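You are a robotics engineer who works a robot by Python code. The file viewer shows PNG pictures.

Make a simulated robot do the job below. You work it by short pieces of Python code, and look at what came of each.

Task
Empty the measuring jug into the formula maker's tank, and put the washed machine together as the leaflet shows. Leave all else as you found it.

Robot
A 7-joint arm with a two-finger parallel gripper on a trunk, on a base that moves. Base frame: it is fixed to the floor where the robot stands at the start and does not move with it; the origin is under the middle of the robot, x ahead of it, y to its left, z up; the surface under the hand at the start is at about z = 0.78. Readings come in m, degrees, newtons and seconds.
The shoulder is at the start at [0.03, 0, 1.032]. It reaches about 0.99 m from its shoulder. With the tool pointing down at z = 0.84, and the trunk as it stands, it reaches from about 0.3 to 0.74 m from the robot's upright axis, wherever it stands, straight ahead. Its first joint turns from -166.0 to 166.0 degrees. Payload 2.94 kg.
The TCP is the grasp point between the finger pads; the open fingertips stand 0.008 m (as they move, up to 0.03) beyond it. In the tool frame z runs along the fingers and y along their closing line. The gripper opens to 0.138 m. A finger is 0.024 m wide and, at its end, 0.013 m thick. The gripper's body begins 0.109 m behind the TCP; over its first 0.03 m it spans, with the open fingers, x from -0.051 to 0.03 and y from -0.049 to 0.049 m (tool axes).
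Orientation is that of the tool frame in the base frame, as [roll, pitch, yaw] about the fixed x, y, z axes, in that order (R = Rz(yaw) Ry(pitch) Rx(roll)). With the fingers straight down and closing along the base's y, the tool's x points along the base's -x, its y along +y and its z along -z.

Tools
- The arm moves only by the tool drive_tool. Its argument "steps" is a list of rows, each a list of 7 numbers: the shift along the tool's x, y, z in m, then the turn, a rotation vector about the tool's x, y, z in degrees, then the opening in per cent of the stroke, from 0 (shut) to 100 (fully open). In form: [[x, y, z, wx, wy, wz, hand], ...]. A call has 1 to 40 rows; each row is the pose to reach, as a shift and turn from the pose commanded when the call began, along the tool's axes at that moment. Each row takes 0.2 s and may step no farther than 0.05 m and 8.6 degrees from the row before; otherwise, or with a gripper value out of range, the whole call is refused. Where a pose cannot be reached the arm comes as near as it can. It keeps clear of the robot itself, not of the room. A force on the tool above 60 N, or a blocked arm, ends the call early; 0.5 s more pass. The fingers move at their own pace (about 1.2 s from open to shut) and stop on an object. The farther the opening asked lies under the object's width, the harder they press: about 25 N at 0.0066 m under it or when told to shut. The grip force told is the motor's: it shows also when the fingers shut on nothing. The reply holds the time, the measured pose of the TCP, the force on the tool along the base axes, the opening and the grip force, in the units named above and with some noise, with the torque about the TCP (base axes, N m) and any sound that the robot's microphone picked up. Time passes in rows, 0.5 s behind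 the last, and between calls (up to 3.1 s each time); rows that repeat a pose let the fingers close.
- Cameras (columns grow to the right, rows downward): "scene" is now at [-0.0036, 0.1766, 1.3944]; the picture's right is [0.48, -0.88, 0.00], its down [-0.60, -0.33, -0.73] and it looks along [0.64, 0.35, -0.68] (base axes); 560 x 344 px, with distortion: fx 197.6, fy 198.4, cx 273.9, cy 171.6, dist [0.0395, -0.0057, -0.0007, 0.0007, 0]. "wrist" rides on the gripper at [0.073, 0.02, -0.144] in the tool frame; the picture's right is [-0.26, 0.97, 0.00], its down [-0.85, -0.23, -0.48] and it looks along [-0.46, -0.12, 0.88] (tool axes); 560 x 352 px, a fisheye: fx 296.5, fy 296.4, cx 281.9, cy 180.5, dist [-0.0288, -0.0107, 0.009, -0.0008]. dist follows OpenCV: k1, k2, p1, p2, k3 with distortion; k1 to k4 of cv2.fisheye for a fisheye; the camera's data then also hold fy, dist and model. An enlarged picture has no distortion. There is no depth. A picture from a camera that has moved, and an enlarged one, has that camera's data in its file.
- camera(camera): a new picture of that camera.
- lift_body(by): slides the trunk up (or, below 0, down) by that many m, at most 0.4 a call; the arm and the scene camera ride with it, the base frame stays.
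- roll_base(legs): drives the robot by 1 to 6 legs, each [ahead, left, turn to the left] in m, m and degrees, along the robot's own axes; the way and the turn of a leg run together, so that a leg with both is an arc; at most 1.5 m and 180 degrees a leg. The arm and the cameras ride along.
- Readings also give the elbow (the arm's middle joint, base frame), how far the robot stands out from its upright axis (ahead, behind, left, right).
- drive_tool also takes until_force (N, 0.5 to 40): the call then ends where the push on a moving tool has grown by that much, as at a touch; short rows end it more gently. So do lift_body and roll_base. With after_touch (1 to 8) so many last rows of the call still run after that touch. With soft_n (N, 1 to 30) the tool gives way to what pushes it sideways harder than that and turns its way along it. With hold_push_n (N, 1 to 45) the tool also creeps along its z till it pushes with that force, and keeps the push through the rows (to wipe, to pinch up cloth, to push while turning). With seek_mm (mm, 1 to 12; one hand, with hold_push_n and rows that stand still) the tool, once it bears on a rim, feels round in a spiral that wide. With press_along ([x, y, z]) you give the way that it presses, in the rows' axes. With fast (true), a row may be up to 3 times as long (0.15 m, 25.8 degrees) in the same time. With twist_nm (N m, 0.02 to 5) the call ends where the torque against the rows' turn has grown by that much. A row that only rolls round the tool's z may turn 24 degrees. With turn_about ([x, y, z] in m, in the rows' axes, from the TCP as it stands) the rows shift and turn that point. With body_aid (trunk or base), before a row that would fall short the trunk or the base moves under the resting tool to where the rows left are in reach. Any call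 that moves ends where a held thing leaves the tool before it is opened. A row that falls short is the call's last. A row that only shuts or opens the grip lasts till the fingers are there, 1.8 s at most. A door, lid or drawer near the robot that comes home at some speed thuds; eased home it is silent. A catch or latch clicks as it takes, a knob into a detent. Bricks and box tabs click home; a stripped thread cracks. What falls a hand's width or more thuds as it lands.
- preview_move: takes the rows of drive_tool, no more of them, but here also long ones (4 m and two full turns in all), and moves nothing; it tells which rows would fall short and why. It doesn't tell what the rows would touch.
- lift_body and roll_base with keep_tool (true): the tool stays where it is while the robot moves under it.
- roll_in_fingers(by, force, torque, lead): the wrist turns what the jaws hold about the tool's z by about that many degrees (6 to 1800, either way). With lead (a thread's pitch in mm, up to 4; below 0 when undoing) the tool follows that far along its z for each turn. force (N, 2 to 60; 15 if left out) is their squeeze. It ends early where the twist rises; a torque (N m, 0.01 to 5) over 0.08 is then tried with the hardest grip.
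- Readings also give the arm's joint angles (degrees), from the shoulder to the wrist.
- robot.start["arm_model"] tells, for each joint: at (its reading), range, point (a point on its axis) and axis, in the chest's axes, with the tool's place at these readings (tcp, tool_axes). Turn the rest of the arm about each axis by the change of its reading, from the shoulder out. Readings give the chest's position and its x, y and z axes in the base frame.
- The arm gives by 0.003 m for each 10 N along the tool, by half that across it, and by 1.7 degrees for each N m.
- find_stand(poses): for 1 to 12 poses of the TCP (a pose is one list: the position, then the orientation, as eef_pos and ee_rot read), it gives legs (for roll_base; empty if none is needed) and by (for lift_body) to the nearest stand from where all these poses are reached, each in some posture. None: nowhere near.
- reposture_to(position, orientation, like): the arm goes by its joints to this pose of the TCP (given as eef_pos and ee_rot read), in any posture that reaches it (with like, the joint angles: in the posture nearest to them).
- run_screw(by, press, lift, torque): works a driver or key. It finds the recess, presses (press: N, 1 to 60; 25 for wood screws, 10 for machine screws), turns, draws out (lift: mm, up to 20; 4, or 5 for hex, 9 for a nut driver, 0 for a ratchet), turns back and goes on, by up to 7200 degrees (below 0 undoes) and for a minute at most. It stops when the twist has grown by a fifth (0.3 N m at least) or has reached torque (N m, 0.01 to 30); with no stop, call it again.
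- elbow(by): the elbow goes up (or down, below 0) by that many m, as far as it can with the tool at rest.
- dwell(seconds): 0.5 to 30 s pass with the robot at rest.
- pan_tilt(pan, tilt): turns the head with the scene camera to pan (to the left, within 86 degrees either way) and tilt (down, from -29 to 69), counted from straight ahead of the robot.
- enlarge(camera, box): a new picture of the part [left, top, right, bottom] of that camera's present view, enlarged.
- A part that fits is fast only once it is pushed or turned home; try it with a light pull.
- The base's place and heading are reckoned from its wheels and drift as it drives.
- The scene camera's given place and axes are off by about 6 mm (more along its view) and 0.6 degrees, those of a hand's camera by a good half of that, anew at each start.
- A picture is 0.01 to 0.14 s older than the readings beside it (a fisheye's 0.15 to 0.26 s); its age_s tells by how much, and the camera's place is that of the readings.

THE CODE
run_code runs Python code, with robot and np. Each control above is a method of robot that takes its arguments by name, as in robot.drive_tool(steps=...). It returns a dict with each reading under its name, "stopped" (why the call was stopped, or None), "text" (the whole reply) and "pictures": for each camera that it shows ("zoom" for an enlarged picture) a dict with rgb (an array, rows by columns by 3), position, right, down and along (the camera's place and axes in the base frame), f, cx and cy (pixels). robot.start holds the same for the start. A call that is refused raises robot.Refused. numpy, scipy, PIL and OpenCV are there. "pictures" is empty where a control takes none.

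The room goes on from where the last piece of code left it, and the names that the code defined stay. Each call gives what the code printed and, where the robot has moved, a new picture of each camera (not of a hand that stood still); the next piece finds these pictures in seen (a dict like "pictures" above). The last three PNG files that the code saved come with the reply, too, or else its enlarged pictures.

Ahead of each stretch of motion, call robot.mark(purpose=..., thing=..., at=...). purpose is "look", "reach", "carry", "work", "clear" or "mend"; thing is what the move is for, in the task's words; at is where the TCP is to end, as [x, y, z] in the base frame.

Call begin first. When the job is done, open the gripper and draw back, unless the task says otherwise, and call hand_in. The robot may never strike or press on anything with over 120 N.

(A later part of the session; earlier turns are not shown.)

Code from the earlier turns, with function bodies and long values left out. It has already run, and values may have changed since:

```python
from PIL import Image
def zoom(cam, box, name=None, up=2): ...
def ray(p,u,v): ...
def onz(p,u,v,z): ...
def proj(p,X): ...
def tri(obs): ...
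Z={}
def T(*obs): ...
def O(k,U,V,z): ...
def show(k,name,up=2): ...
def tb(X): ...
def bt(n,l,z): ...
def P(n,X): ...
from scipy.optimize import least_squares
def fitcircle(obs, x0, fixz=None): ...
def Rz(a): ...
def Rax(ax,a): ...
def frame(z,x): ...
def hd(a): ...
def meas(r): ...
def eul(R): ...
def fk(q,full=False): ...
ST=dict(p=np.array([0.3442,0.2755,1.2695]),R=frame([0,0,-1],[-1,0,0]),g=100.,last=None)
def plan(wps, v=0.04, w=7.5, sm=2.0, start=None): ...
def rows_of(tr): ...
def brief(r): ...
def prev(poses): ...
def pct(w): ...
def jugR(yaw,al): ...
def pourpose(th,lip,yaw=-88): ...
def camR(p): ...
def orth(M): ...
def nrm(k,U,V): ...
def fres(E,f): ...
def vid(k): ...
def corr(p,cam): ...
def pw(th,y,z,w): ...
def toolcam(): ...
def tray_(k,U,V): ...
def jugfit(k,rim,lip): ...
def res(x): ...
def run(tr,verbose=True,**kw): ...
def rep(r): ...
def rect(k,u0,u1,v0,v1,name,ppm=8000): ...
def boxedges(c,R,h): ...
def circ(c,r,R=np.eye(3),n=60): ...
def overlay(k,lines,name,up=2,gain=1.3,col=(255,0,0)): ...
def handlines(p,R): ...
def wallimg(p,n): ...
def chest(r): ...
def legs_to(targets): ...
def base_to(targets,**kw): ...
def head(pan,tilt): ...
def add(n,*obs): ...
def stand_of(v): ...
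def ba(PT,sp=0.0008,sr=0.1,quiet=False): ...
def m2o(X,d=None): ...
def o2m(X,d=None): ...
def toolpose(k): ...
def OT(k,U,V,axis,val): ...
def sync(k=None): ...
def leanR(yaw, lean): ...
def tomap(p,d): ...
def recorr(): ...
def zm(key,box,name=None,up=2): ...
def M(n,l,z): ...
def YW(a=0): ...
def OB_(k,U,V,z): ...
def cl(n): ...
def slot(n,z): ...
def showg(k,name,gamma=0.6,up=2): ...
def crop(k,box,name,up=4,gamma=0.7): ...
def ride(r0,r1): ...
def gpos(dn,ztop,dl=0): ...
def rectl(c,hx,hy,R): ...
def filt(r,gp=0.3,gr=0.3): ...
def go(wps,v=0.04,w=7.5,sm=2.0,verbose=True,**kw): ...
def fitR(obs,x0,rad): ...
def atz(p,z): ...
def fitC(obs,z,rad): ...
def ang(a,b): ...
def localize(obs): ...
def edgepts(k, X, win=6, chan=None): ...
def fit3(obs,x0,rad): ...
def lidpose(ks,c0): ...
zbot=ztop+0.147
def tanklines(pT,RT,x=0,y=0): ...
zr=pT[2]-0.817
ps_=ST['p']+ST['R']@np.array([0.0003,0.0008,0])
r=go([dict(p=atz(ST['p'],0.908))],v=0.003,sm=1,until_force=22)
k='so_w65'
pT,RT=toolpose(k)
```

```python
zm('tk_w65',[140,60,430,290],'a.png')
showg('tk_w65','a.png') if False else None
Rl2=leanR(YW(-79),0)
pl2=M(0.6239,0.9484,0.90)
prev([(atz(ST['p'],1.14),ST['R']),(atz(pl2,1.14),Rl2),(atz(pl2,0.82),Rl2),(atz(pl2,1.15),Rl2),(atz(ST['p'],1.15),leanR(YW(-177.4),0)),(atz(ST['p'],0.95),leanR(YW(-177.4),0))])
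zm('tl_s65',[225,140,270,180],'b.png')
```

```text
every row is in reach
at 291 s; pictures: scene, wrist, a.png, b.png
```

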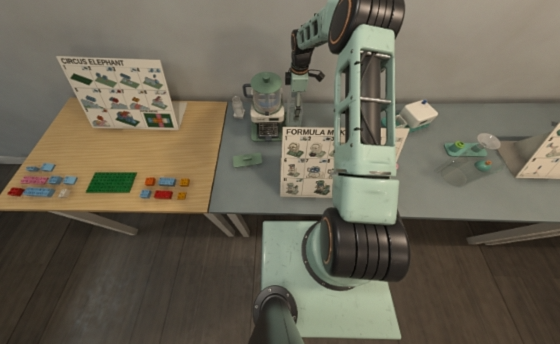

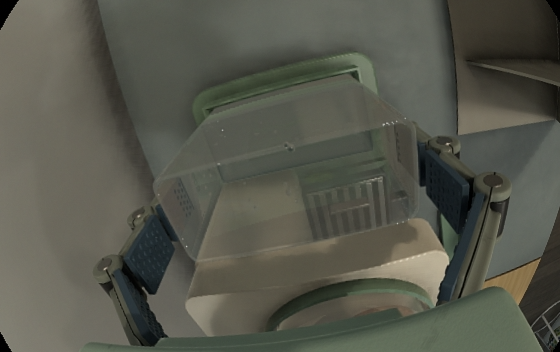

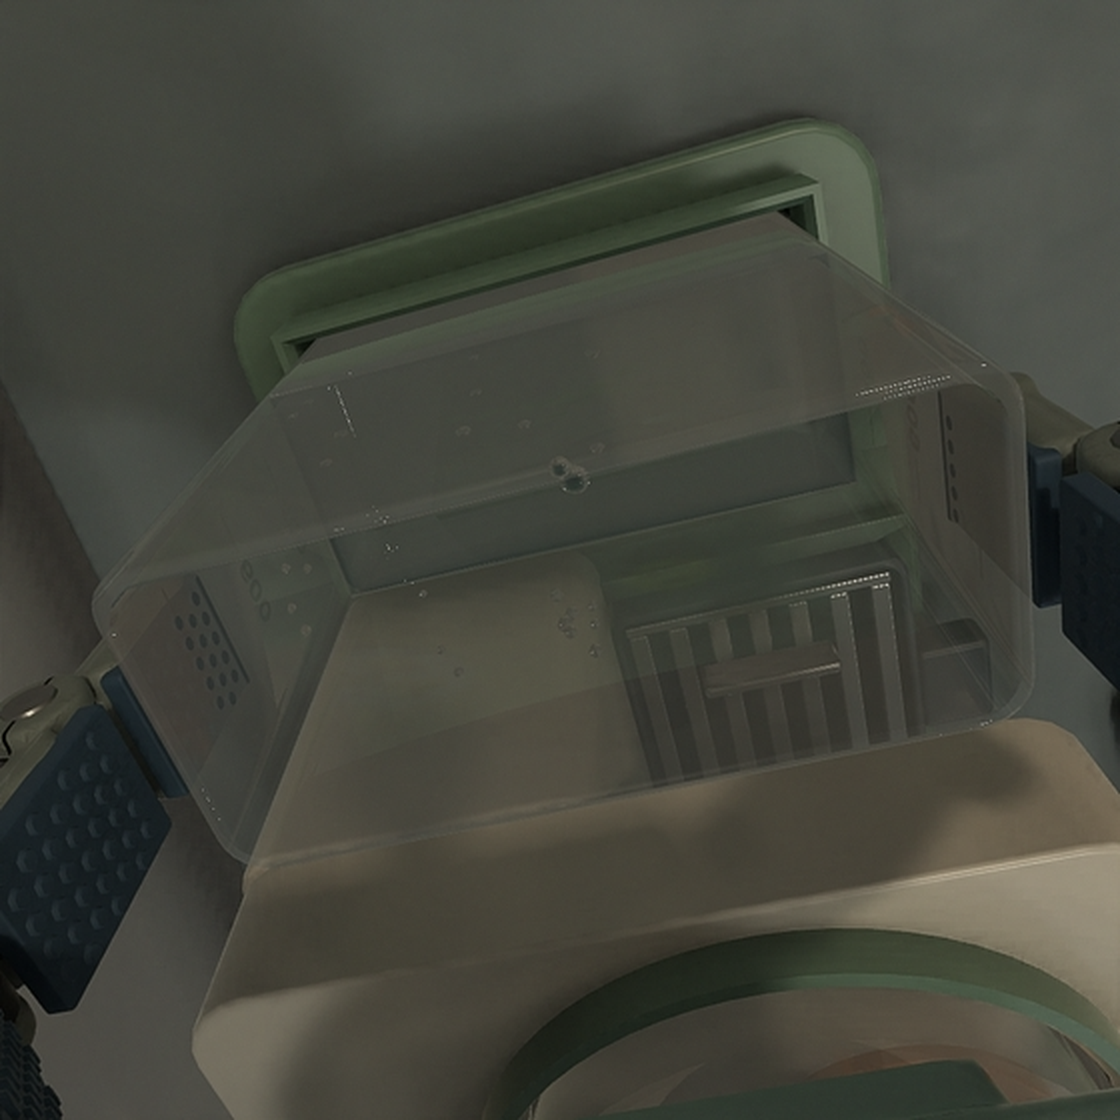

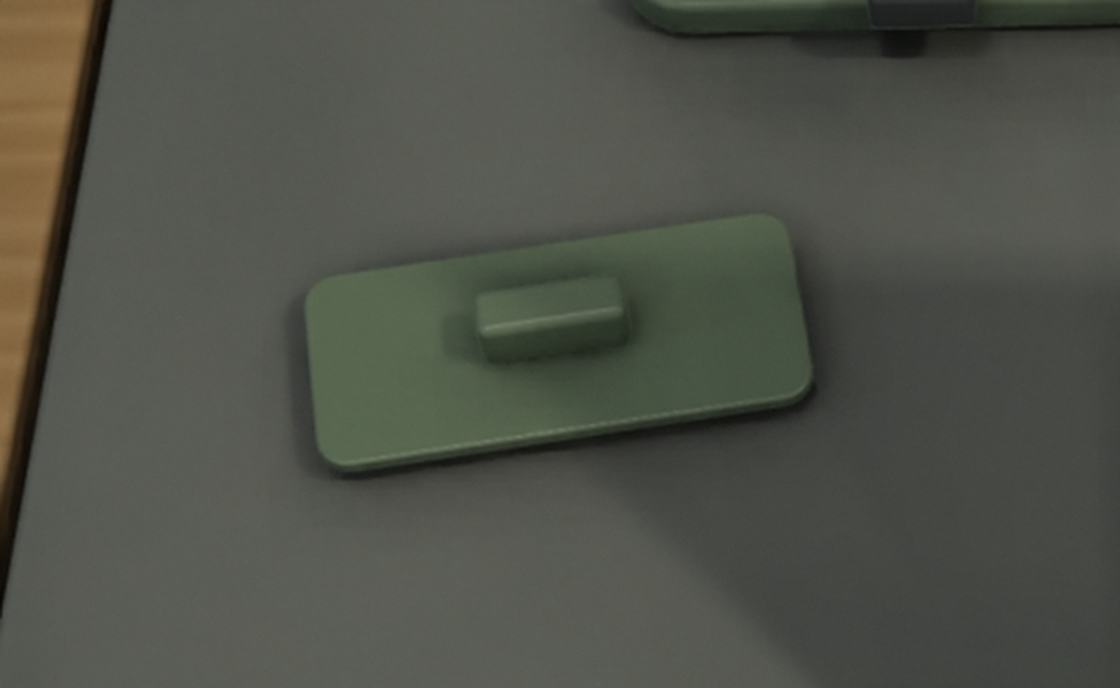

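```python
E={nm:OB_('tk_w65',U,V,0.9430) for nm,(U,V) in dict(R1=(135,575),R2=(960,362),L1=(270,868),L2=(985,727),B1=(94,615),B2=(222,842),F1=(1024,410),F2=(1033,680)).items()}
for a_,b_ in E.items(): print(a_,b_)
TKtop=np.mean(list(E.values()),0); print(TKtop)
TKhand=(meas(ST['last']),ST['p'].copy())
print(OB_('tl_s65',549,303,0.806),OB_('tl_s65',558,338,0.79))
robot.mark(purpose='clear',thing='tank',at=list(map(float,atz(ST['p'],0.97))))
r=run([(ST['p'],ST['R'],100)])
p0=ST['p'].copy()
r=go([dict(p=atz(p0,0.965),v=0.015)],sm=1)
robot.mark(purpose='reach',thing='tank lid',at=list(map(float,atz(pl2,0.823))))
r=go([dict(p=M(0.80,0.737,1.09),g=80),dict(p=M(0.73,0.78,1.125),g=pct(0.07)),dict(p=M(0.645,0.90,1.115),R=Rl2,g=pct(0.045)),dict(p=atz(pl2,1.03)),dict(p=atz(pl2,0.875))],v=0.04,sm=2.5)
zm('tl_w66',[150,40,410,300],'a.png')
zm('tk_s66',[255,70,325,140],'b.png')
```

```text
R1 [0.8835 0.7139 0.943 ]
R2 [0.7691 0.7074 0.943 ]
L1 [0.8841 0.7709 0.943 ]
L2 [0.7666 0.7656 0.943 ]
B1 [0.892  0.7187 0.943 ]
B2 [0.8899 0.7637 0.943 ]
F1 [0.7613 0.7155 0.943 ]
F2 [0.7596 0.7583 0.943 ]
[0.8258 0.7392 0.943 ]
[0.6239 0.9483 0.806 ] [0.6229 0.9478 0.79  ]
clock: 292.3 | eef_pos: [0.6329, 0.9207, 0.9227] | ee_rot: [-179.4, -0.1, -74.1] | contact_force: [0.1, 0.3, 0.8] | mean force: [-0.3, 0.09, -1.31] | wrist_torque: [0.01, -0.01, -0.02] | opening: 0.138 | finger_force: 0.1 | joint angles: [3.7, 59.6, 14.2, 69.5, -15.7, 52.1, -78.2] | trunk travel left (down, up): [-0.448, 0.006] | robot x, y, heading: [0.013, 0.716, 14.4] | stands out: [0.745, 0.283, 0.283, 0.283] | chest position: [0.0112, 0.7145, 1.2276]
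   cmd [0.6323 0.9198 0.9223] err [0.0006 0.0009 0.0004] [ 0.1  -0.54  0.17]
clock: 293.5 | eef_pos: [0.6319, 0.9209, 0.9653] | ee_rot: [-179.9, -0.2, -74.2] | contact_force: [0.5, -0.5, -0.3] | wrist_torque: [0.0, 0.0, 0.04] | opening: 0.138 | finger_force: 0.1 | joint angles: [4.1, 56.0, 14.9, 69.3, -14.9, 56.4, -78.6] | trunk travel left (down, up): [-0.448, 0.006] | robot x, y, heading: [0.013, 0.716, 14.4] | stands out: [0.745, 0.283, 0.283, 0.283] | chest position: [0.0111, 0.7145, 1.2276]
   cmd [0.6323 0.9198 0.965 ] err [-0.0004  0.0011  0.0003] [-0.13 -0.09  0.07]
clock: 297.5 | eef_pos: [0.389, 1.0806, 0.8727] | ee_rot: [-179.9, 0.1, -66.3] | contact_force: [-0.3, -0.3, 0.1] | wrist_torque: [0.01, 0.0, -0.01] | opening: 0.0446 | finger_force: 0.0 | joint angles: [-19.9, 51.1, 15.1, 100.6, -22.8, 31.3, -50.0] | trunk travel left (down, up): [-0.448, 0.006] | robot x, y, heading: [0.013, 0.716, 14.4] | stands out: [0.509, 0.283, 0.315, 0.283] | chest position: [0.011, 0.7144, 1.2276]
   cmd [0.3872 1.0798 0.875 ] err [ 0.0018  0.0008 -0.0023] [ 0.13 -0.05 -0.41]
at 298 s; pictures: scene, wrist, a.png, b.png
```

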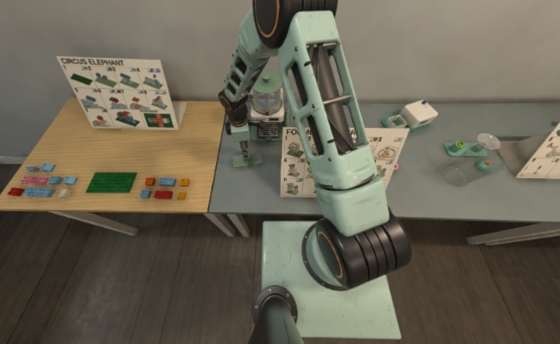

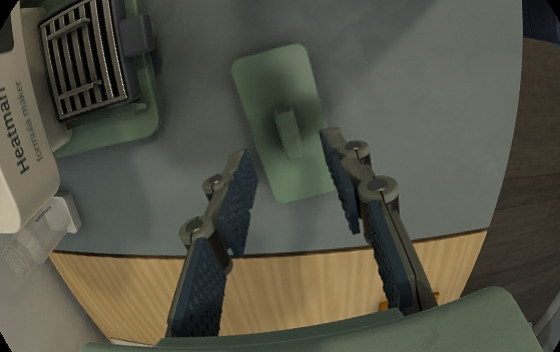

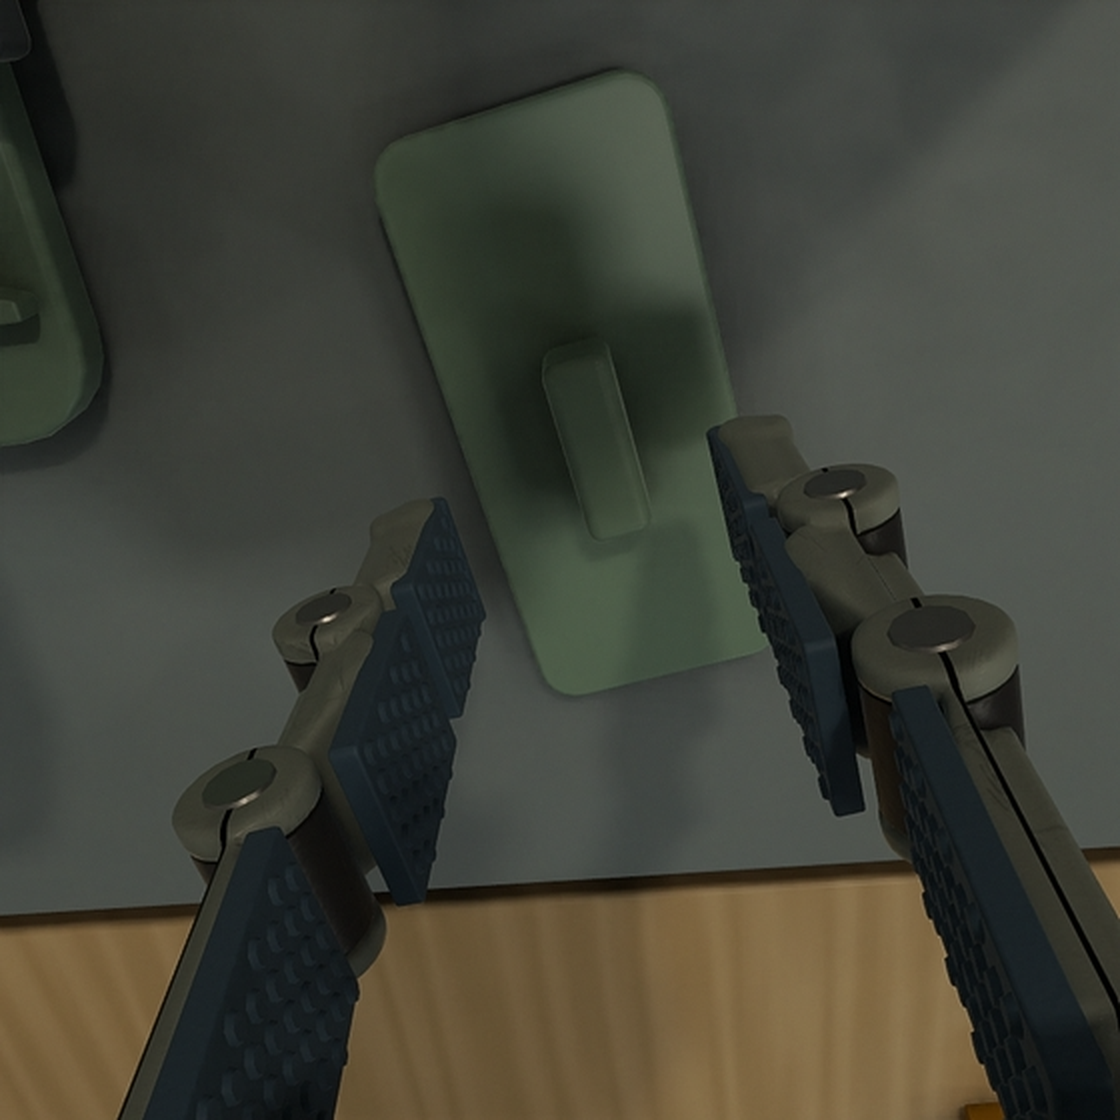

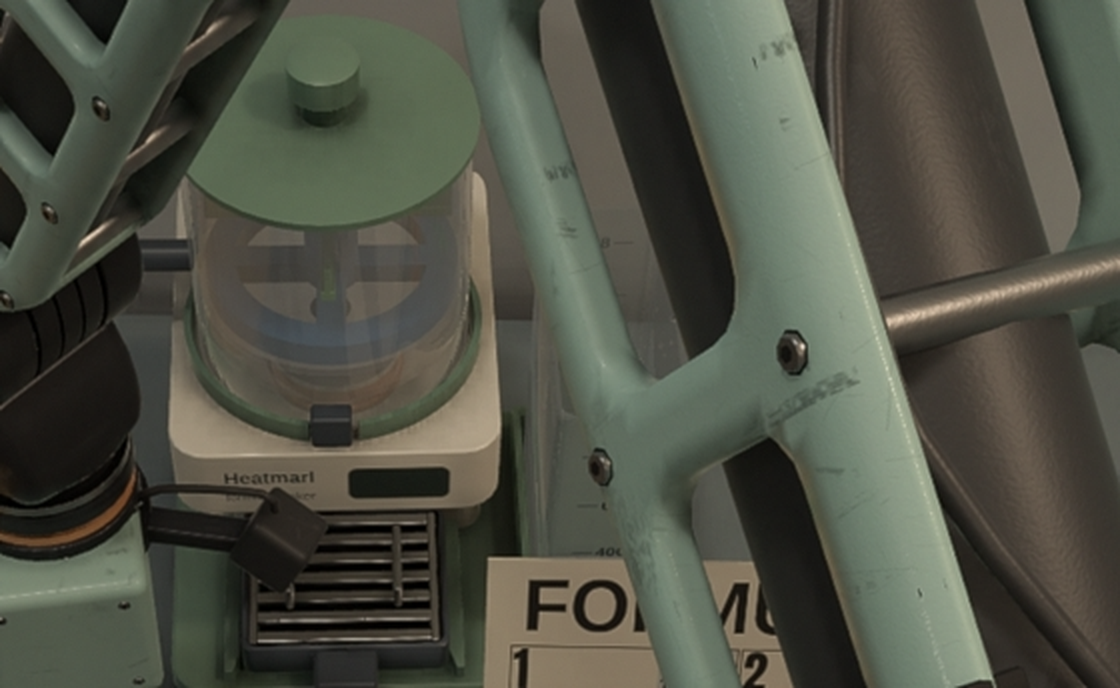

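```python
k='tl_w66'; pT,RT=toolpose(k)
# fit plate rectangle to edge points from both views
ew={'x+':[(420,131),(590,78)],'x-':[(590,692),(745,657)],'y-':[(382,210),(538,665)],'y+':[(668,115),(735,405)]}
es={'x+':[(789,240),(810,365)],'x-':[(305,305),(318,440)],'y-':[(340,274),(750,214)],'y+':[(355,464),(785,398)]}
def rr(x):
    c=np.array([x[0],x[1],0]); Rr=Rz(x[3]); out=[]
    for kk,e,wt in ((k,ew,1),('tl_s65',es,0.7)):
        for s_,L_ in e.items():
            for U,V in L_:
                q=Rr.T@(OB_(kk,U,V,x[2])-c); a_=0 if s_[0]=='x' else 1
                out.append(wt*(q[a_]*(1 if s_[1]=='+' else -1)-x[4+a_]))
    return out
s_=least_squares(rr,[0.624,0.948,0.79,-79,0.065,0.03],x_scale=[1e-3,1e-3,1e-3,1,1e-3,1e-3]); print(s_.x,np.abs(s_.fun).max())
for zz in (0.788,0.79,0.792):
    print(zz,{s:np.round([OT(k,U,V,2,pT[2]-zz)[:2] for U,V in L_],4).tolist() for s,L_ in ew.items()})
print([OT(k,U,V,2,pT[2]-0.806) for U,V in [(542,366),(608,348),(651,527),(593,543)]])
print(pT, ST['p'])
```

```text
[  0.6216   0.9484   0.7933 -78.6211   0.0648  -0.0292] 0.0007316494688446293
0.788 {'x+': [[0.0648, -0.0165], [0.0651, 0.0175]], 'x-': [[-0.0675, -0.0171], [-0.0675, 0.0221]], 'y-': [[0.0531, -0.0285], [-0.0566, -0.0274]], 'y+': [[0.055, 0.0304], [-0.0046, 0.0318]]}
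0.79 {'x+': [[0.0649, -0.0162], [0.0651, 0.0175]], 'x-': [[-0.0662, -0.0168], [-0.0663, 0.022]], 'y-': [[0.0533, -0.0281], [-0.0554, -0.0271]], 'y+': [[0.0552, 0.0302], [-0.0039, 0.0317]]}
0.792 {'x+': [[0.0649, -0.0159], [0.0652, 0.0175]], 'x-': [[-0.065, -0.0165], [-0.065, 0.022]], 'y-': [[0.0534, -0.0277], [-0.0543, -0.0267]], 'y+': [[0.0553, 0.0301], [-0.0032, 0.0315]]}
[array([ 0.0191, -0.0045,  0.067 ]), array([0.0192, 0.0089, 0.067 ]), array([-0.0199,  0.0084,  0.067 ]), array([-0.0203, -0.0044,  0.067 ])]
[0.3865 1.0807 0.873 ] [0.3876 1.08   0.8744]
at 298 s; pictures: none, as the robot has not moved
```

```python
Rl2=leanR(YW(-78.4),0)
pl2=atz(ST['p']+ST['R']@np.array([-0.0002,0.002,0]),0.8255)
r=go([dict(p=atz(pl2,0.85),R=Rl2,g=pct(0.036)),dict(p=pl2,g=pct(0.032))],v=0.006,sm=1,until_force=4)
print(r['stopped'])
r=run([(ST['p'],ST['R'],pct(0.004))])
zm('tl_w67',[150,0,410,300],'a.png')
```

```text
clock: 300.1 | eef_pos: [0.3867, 1.0788, 0.8259] | ee_rot: [-179.9, 0.1, -65.3] | contact_force: [0.8, -0.8, 0.2] | wrist_torque: [-0.03, -0.04, 0.02] | opening: 0.0327 | finger_force: 0.0 | joint angles: [-21.4, 57.1, 13.1, 98.8, -24.7, 27.0, -49.4] | trunk travel left (down, up): [-0.448, 0.006] | robot x, y, heading: [0.013, 0.716, 14.4] | stands out: [0.506, 0.283, 0.314, 0.283] | chest position: [0.0111, 0.7145, 1.2276]
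   cmd [0.3857 1.0794 0.8255] err [ 0.001  -0.0006  0.0004] [ 0.13 -0.05 -0.01]
None
clock: 300.9 | eef_pos: [0.3868, 1.0787, 0.8259] | ee_rot: [-179.9, 0.1, -65.3] | contact_force: [0.2, -0.4, 0.8] | mean force: [0.03, 0.2, -0.14] | wrist_torque: [0.01, 0.04, -0.02] | opening: 0.0141 | finger_force: 24.0 | joint angles: [-21.4, 57.1, 13.1, 98.8, -24.7, 26.9, -49.4] | trunk travel left (down, up): [-0.448, 0.006] | robot x, y, heading: [0.013, 0.716, 14.4] | stands out: [0.506, 0.283, 0.314, 0.283] | chest position: [0.0111, 0.7145, 1.2276]
   cmd [0.3857 1.0794 0.8255] err [ 0.0011 -0.0007  0.0004] [ 0.13 -0.05 -0.01]
at 301 s; pictures: scene, wrist, a.png
```

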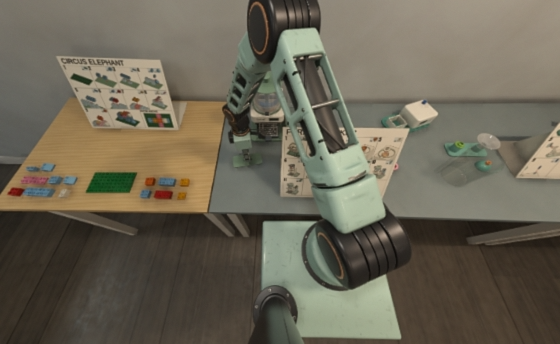

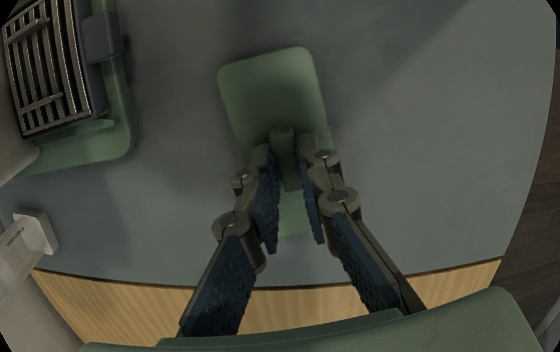

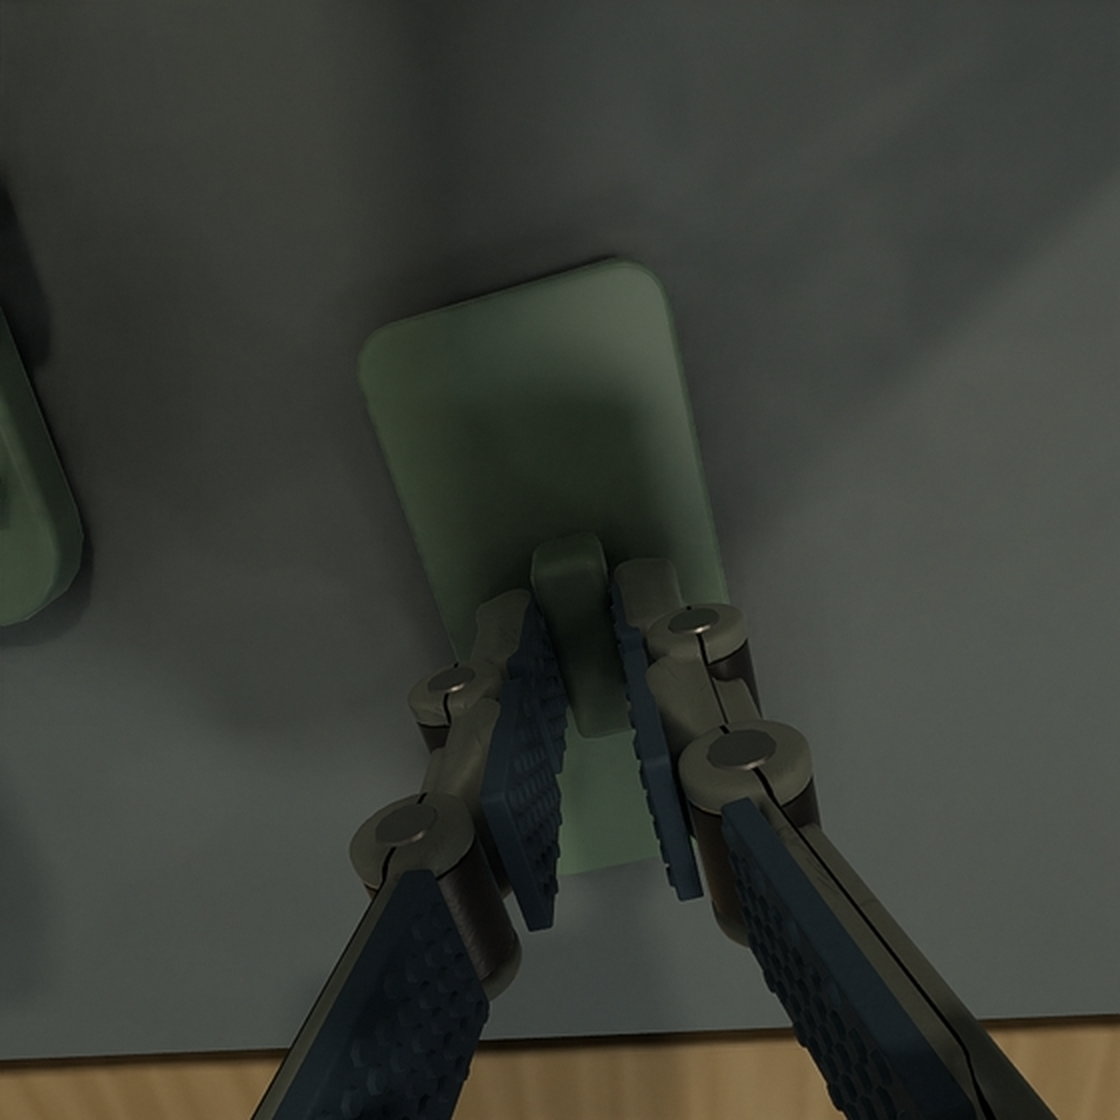

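```python
k='tl_w67'
print({s:np.round([OT(k,U,V,2,0.034)[:2] for U,V in L_],4).tolist() for s,L_ in {'x+':[(400,322),(600,264)],'x-':[(565,875),(655,858)],'y-':[(362,395),(452,650)],'y+':[(670,310),(727,595)]}.items()})
Rl3=leanR(YW(-177.3),0)
pl3=M(0.8265,0.7388,1.008)
robot.mark(purpose='carry',thing='tank lid',at=list(map(float,atz(pl3,0.981))))
r=go([dict(p=atz(pl2,0.85),v=0.02),dict(p=atz(pl2,1.00),R=leanR(YW(-95),0)),dict(p=M(0.635,0.92,1.125),R=leanR(YW(-120),0)),dict(p=M(0.72,0.77,1.145),R=leanR(YW(-158),0)),dict(p=M(0.815,0.735,1.12),R=Rl3),dict(p=atz(pl3,1.07),v=0.025),dict(p=pl3,v=0.02)],v=0.04,sm=2.5)
zm('tl_w68',[170,0,390,220],'a.png')
zm('tl_s68',[275,75,320,130],'b.png')
```

```text
{'x+': [[0.0649, -0.0181], [0.0646, 0.0192]], 'x-': [[-0.0652, -0.0226], [-0.0658, 0.0001]], 'y-': [[0.0548, -0.0294], [0.0003, -0.0299]], 'y+': [[0.054, 0.0296], [-0.0026, 0.0296]]}
clock: 306.2 | eef_pos: [0.6319, 0.9226, 1.008] | ee_rot: [180.0, 0.0, -164.2] | contact_force: [0.3, -0.4, -0.6] | wrist_torque: [-0.02, 0.03, 0.02] | opening: 0.0141 | finger_force: 23.7 | joint angles: [-5.3, 51.6, -1.6, 68.2, 1.4, 60.2, 2.3] | trunk travel left (down, up): [-0.448, 0.006] | robot x, y, heading: [0.013, 0.716, 14.4] | stands out: [0.704, 0.283, 0.283, 0.283] | chest position: [0.0111, 0.7145, 1.2276]
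   cmd [0.632  0.9216 1.008 ] err [-0.0001  0.001   0.    ] [ 0.    0.   -0.01]
at 306 s; pictures: scene, wrist, a.png, b.png
```

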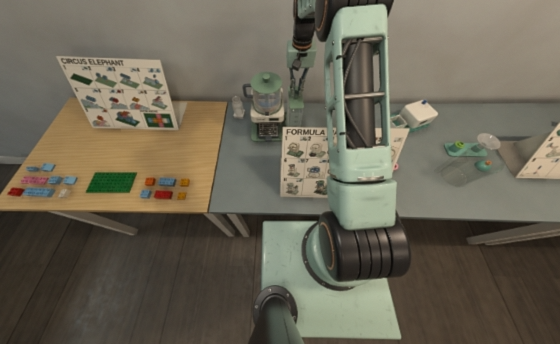

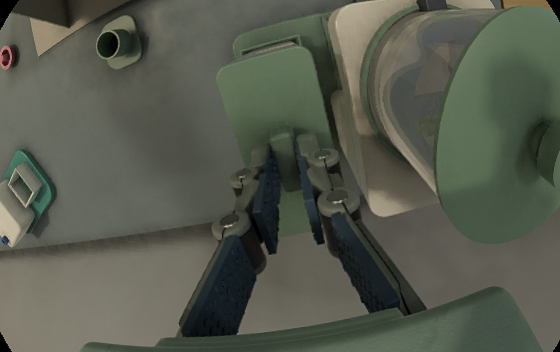

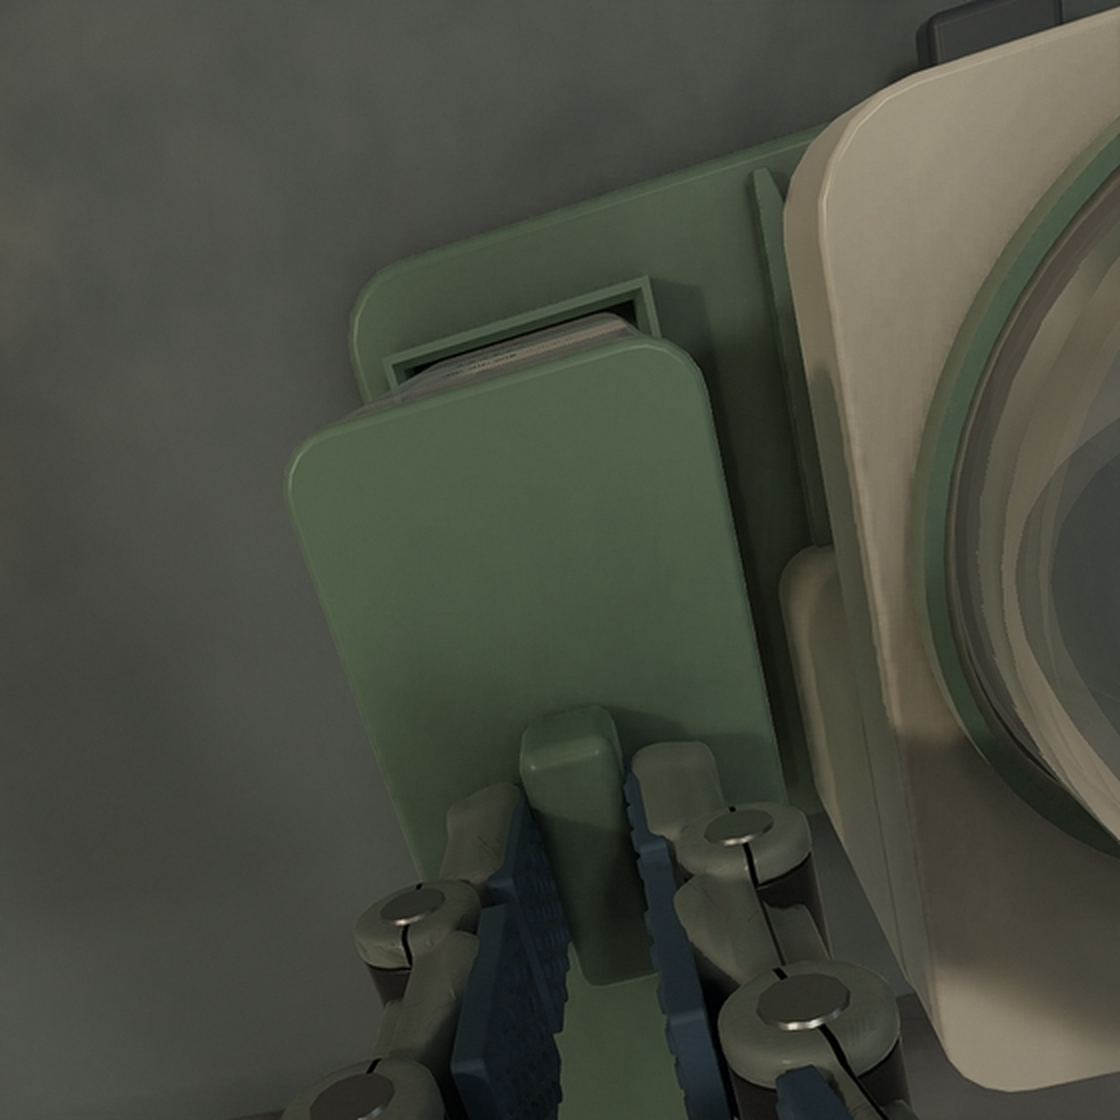

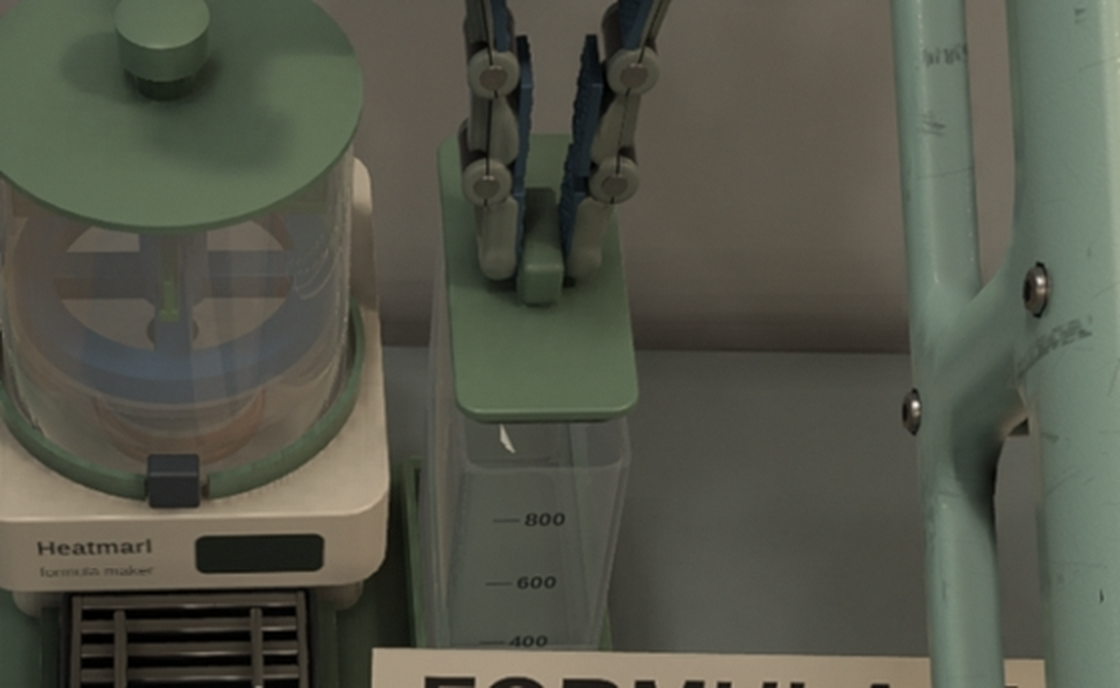

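```python
k='tl_w68'; pT,RT=toolpose(k); print(pT)
print('sock',OT(k,383,358,2,pT[2]-0.817),OT(k,648,276,2,pT[2]-0.817))
print('lid',[OT(k,U,V,2,0.034)[:2] for U,V in [(330,427),(620,338),(287,505),(420,870),(708,390),(785,790)]])
zm('tl2_w68',[210,20,320,100],'a.png')
def trect(z,hx=0.065,hy=0.029,x=0,y=0): return np.array([o2m(q) for q in rectl(pT+RT@np.array([x,y,z]),hx,hy,RT)])
overlay('tl2_w68',[trect(pT[2]-0.943)],'b.png')
overlay('tl_s68',[trect(pT[2]-0.943),trect(0.034)],'c.png')
```

```text
[0.6318 0.922  1.0092]
sock [ 0.0697 -0.0341  0.1922] [0.0699 0.0337 0.1922]
lid [array([ 0.0648, -0.0199]), array([0.065 , 0.0203]), array([ 0.0569, -0.0292]), array([-0.0006, -0.0291]), array([0.056, 0.03 ]), array([-0.0023,  0.0296])]
at 306 s; pictures: a.png, b.png, c.png
```

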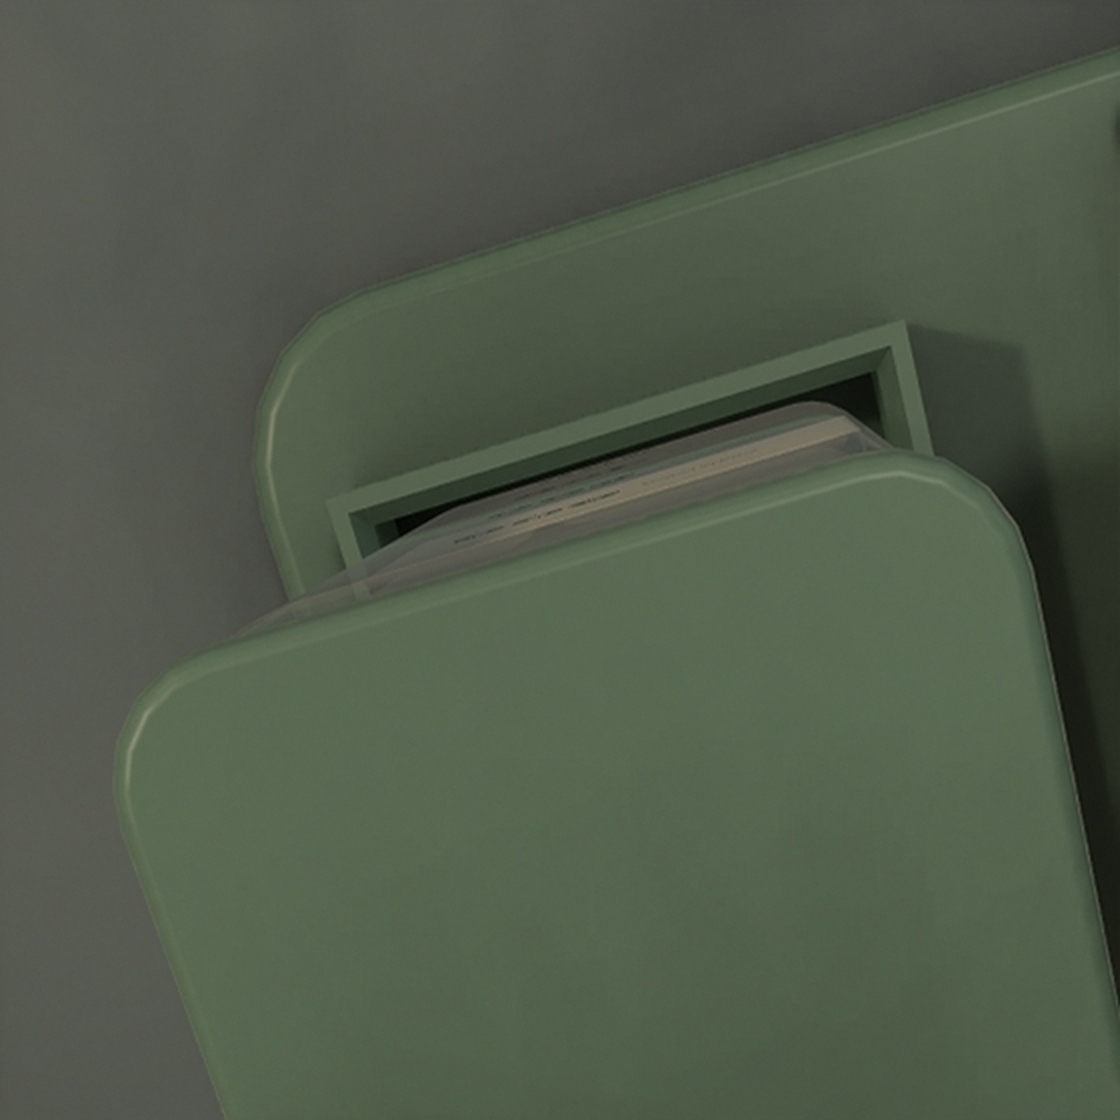

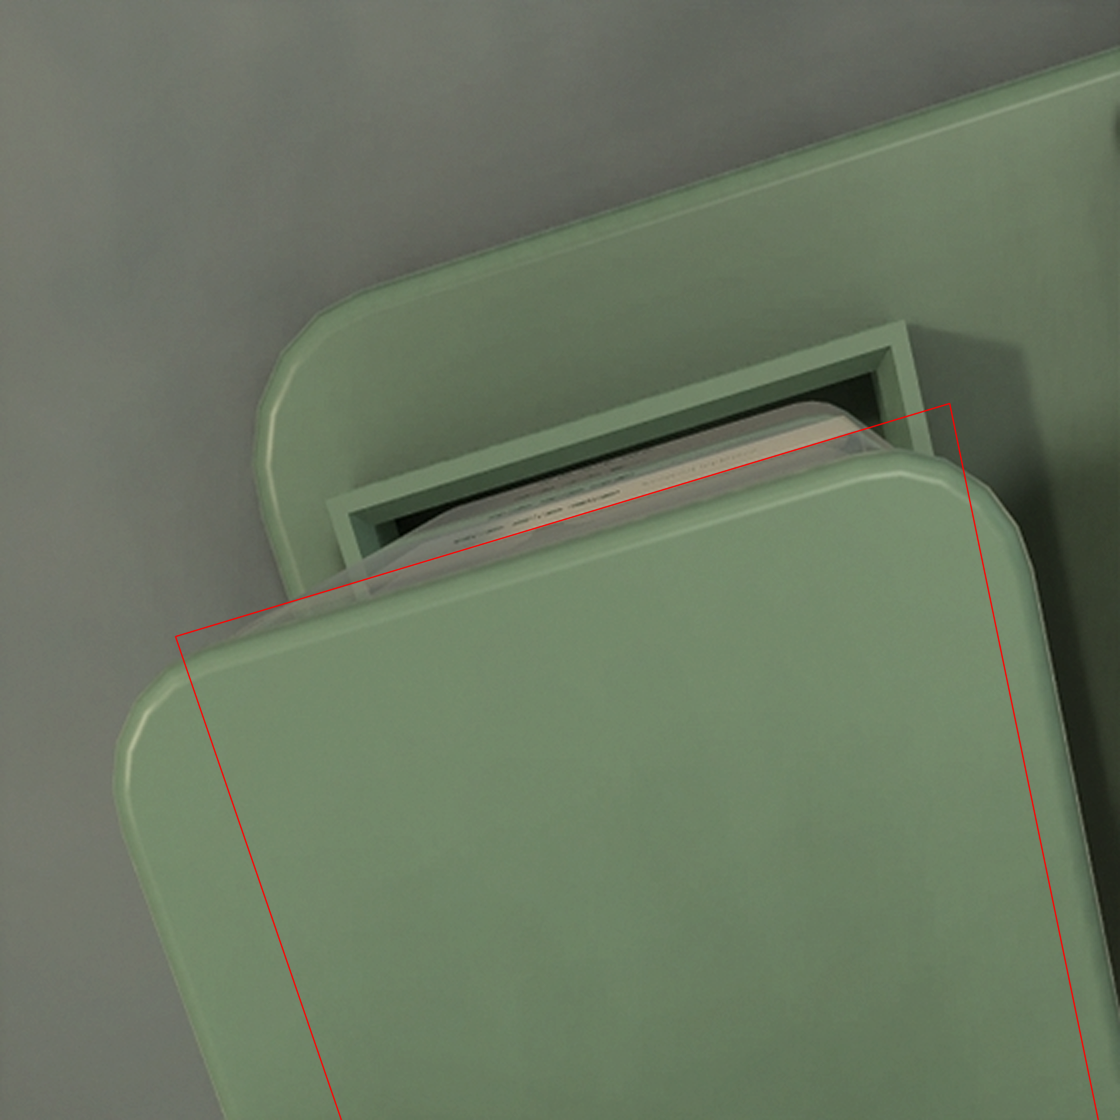

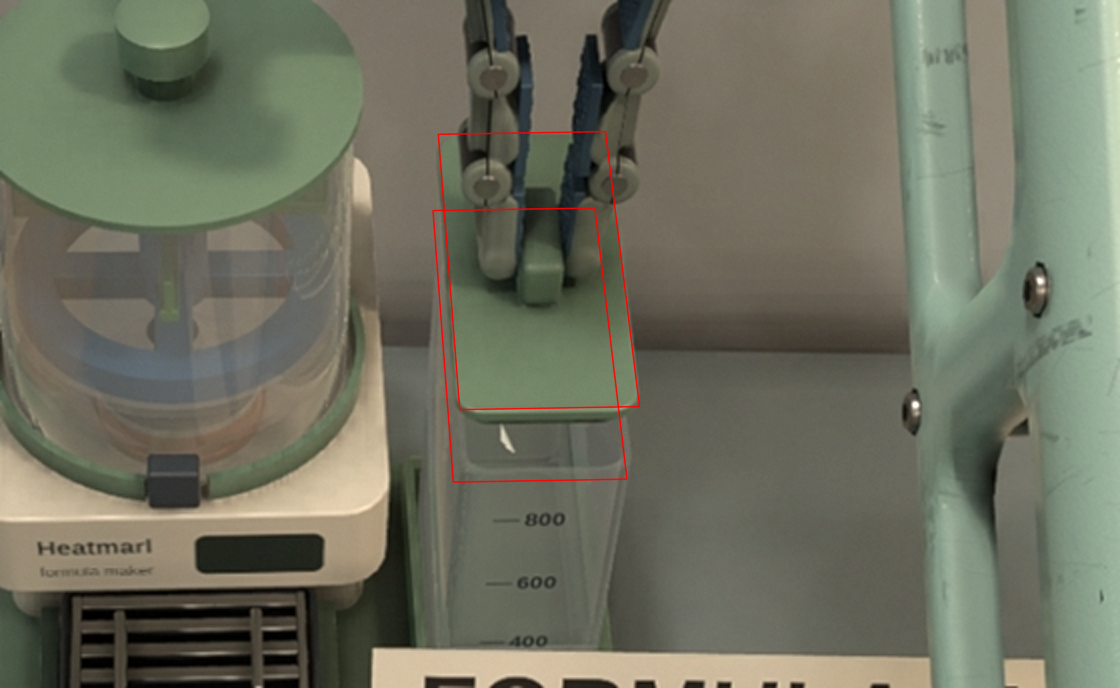

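```python
pl3=ST['p']+ST['R']@np.array([-0.0003,-0.0005,0])
r=go([dict(p=atz(pl3,1.002)),dict(p=atz(pl3,0.972))],v=0.003,sm=1,until_force=6)
print(r['text'][-400:])
zm('tl_w69',[170,0,390,220],'a.png')
zm('tl_s69',[275,75,320,130],'b.png')
```

```text
clock: 308.9 | eef_pos: [0.6334, 0.921, 0.9858] | ee_rot: [180.0, 0.0, -164.2] | contact_force: [-1.8, -0.3, 1.8] | wrist_torque: [0.05, 0.05, 0.01] | opening: 0.0141 | finger_force: 23.5 | joint angles: [-5.1, 53.6, -1.6, 68.3, 1.4, 58.2, 2.2] | trunk travel left (down, up): [-0.448, 0.006] | robot x, y, heading: [0.013, 0.716, 14.4] | stands out: [0.705, 0.283, 0.283, 0.283] | chest position: [0.0116, 0.7142, 1.2274] | stopped in row 11: the force on the tool changed by as much as was asked; the commanded pose now lies on the row's line, as far along as the tool got
   cmd [0.6324 0.9215 0.9858] err [ 0.001  -0.0005  0.    ] [ 0.    0.   -0.01]
48, 0.006]
robot x, y, heading: [0.013, 0.716, 14.4]
stands out: [0.705, 0.283, 0.283, 0.283]
chest position: [0.0116, 0.7142, 1.2274]
chest axes: [[0.9685, 0.2491, 0.0003], [-0.2491, 0.9685, 0.0], [-0.0003, -0.0001, 1.0]]
head pan, tilt: [0.1, 61.9]
stopped in row 11: the force on the tool changed by as much as was asked; the commanded pose now lies on the row's line, as far along as the tool got
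at 310 s; pictures: scene, wrist, a.png, b.png
```

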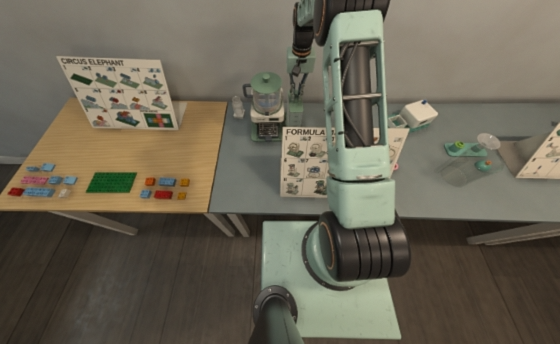

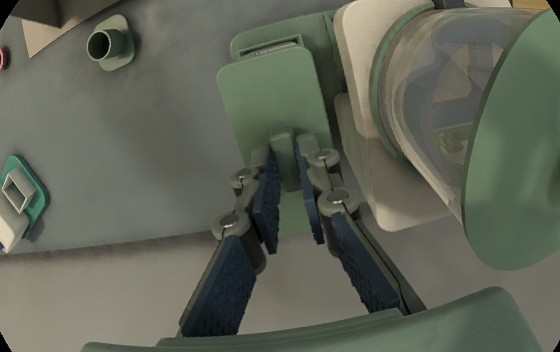

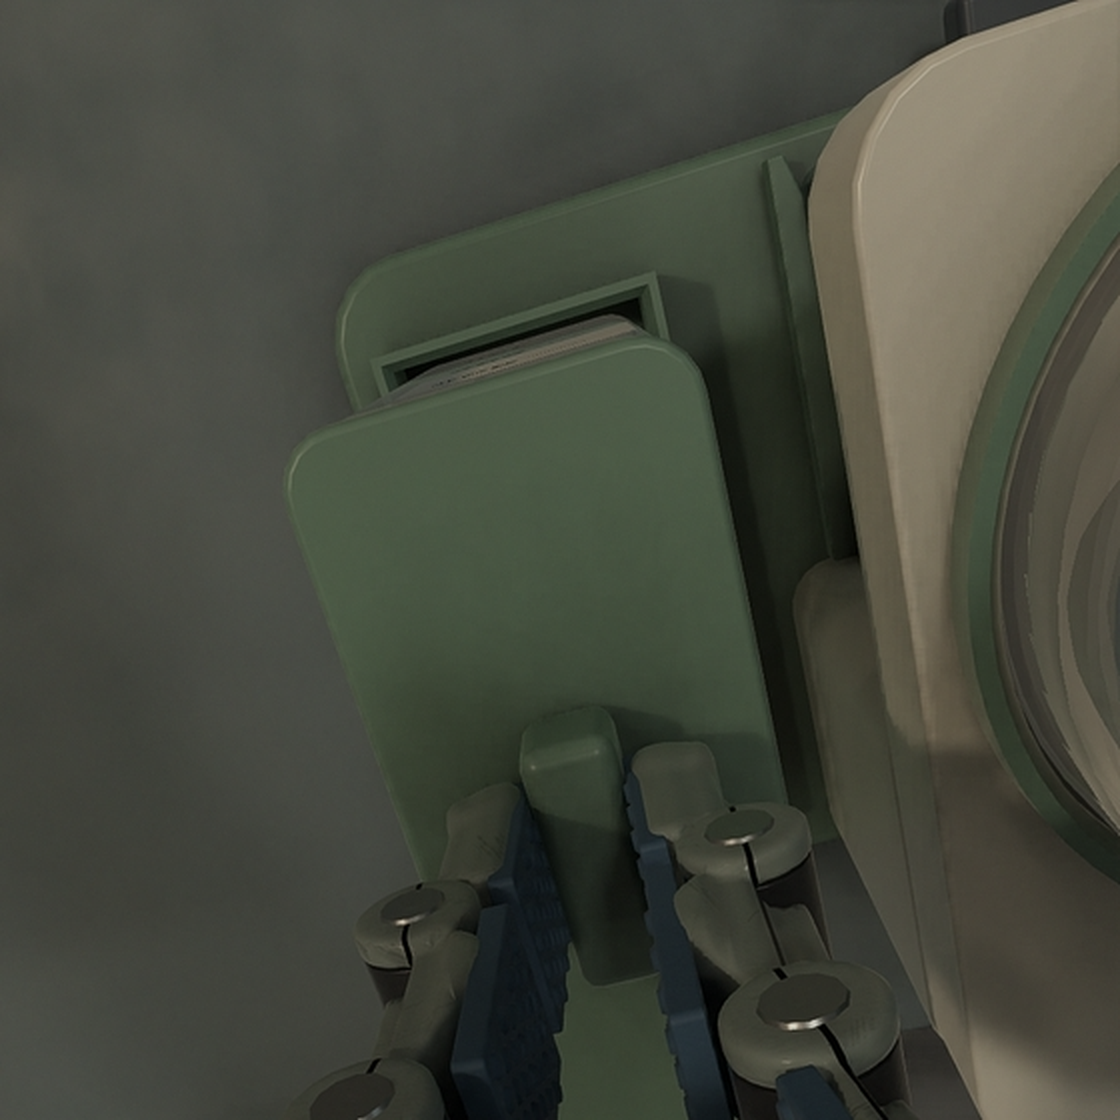

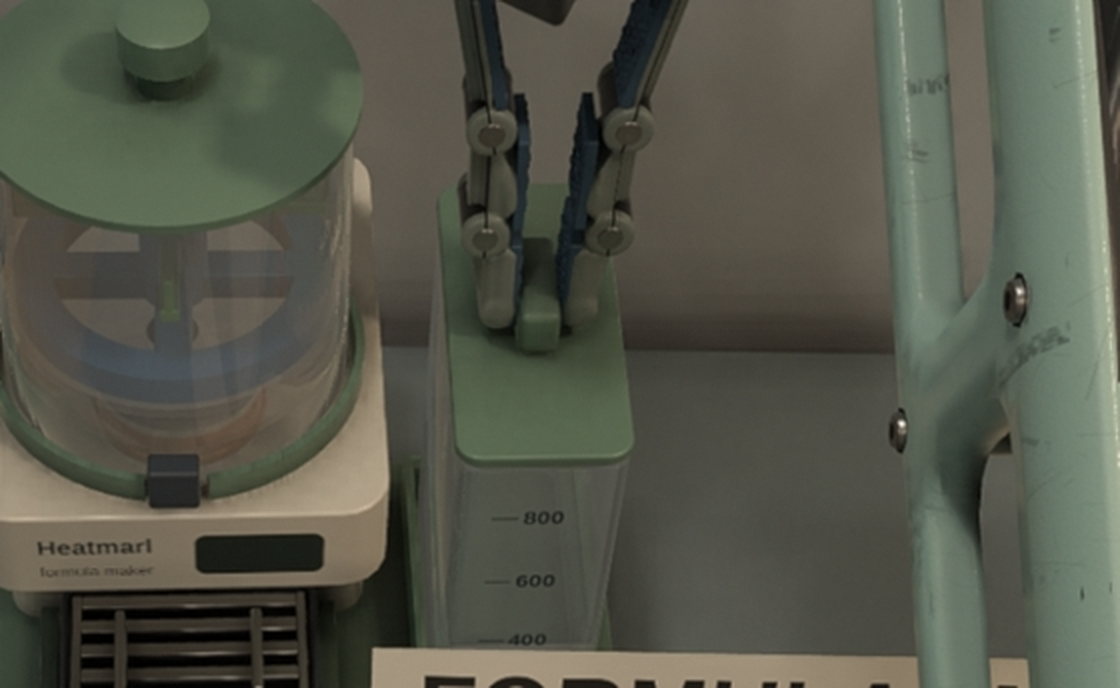

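```python
zm('tl2_s69',[287,104,307,120],'a.png')
showg('tl2_s69','a.png') if False else None
im=Z['tl2_s69']['rgb'].astype(float); im=np.clip((im-40)*2.6,0,255).astype(np.uint8); Image.fromarray(im).resize((im.shape[1]*2,im.shape[0]*2),Image.BICUBIC).save('a.png')
zm('tl2_w69',[210,20,320,100],'b.png')
k='tl_w69'; pT,RT=toolpose(k); print(pT,'sock',OT(k,372,359,2,pT[2]-0.817),OT(k,655,271,2,pT[2]-0.817))
```

```text
[0.6336 0.9213 0.9874] sock [ 0.0703 -0.0333  0.1704] [0.0706 0.0343 0.1704]
at 310 s; pictures: a.png, b.png
```

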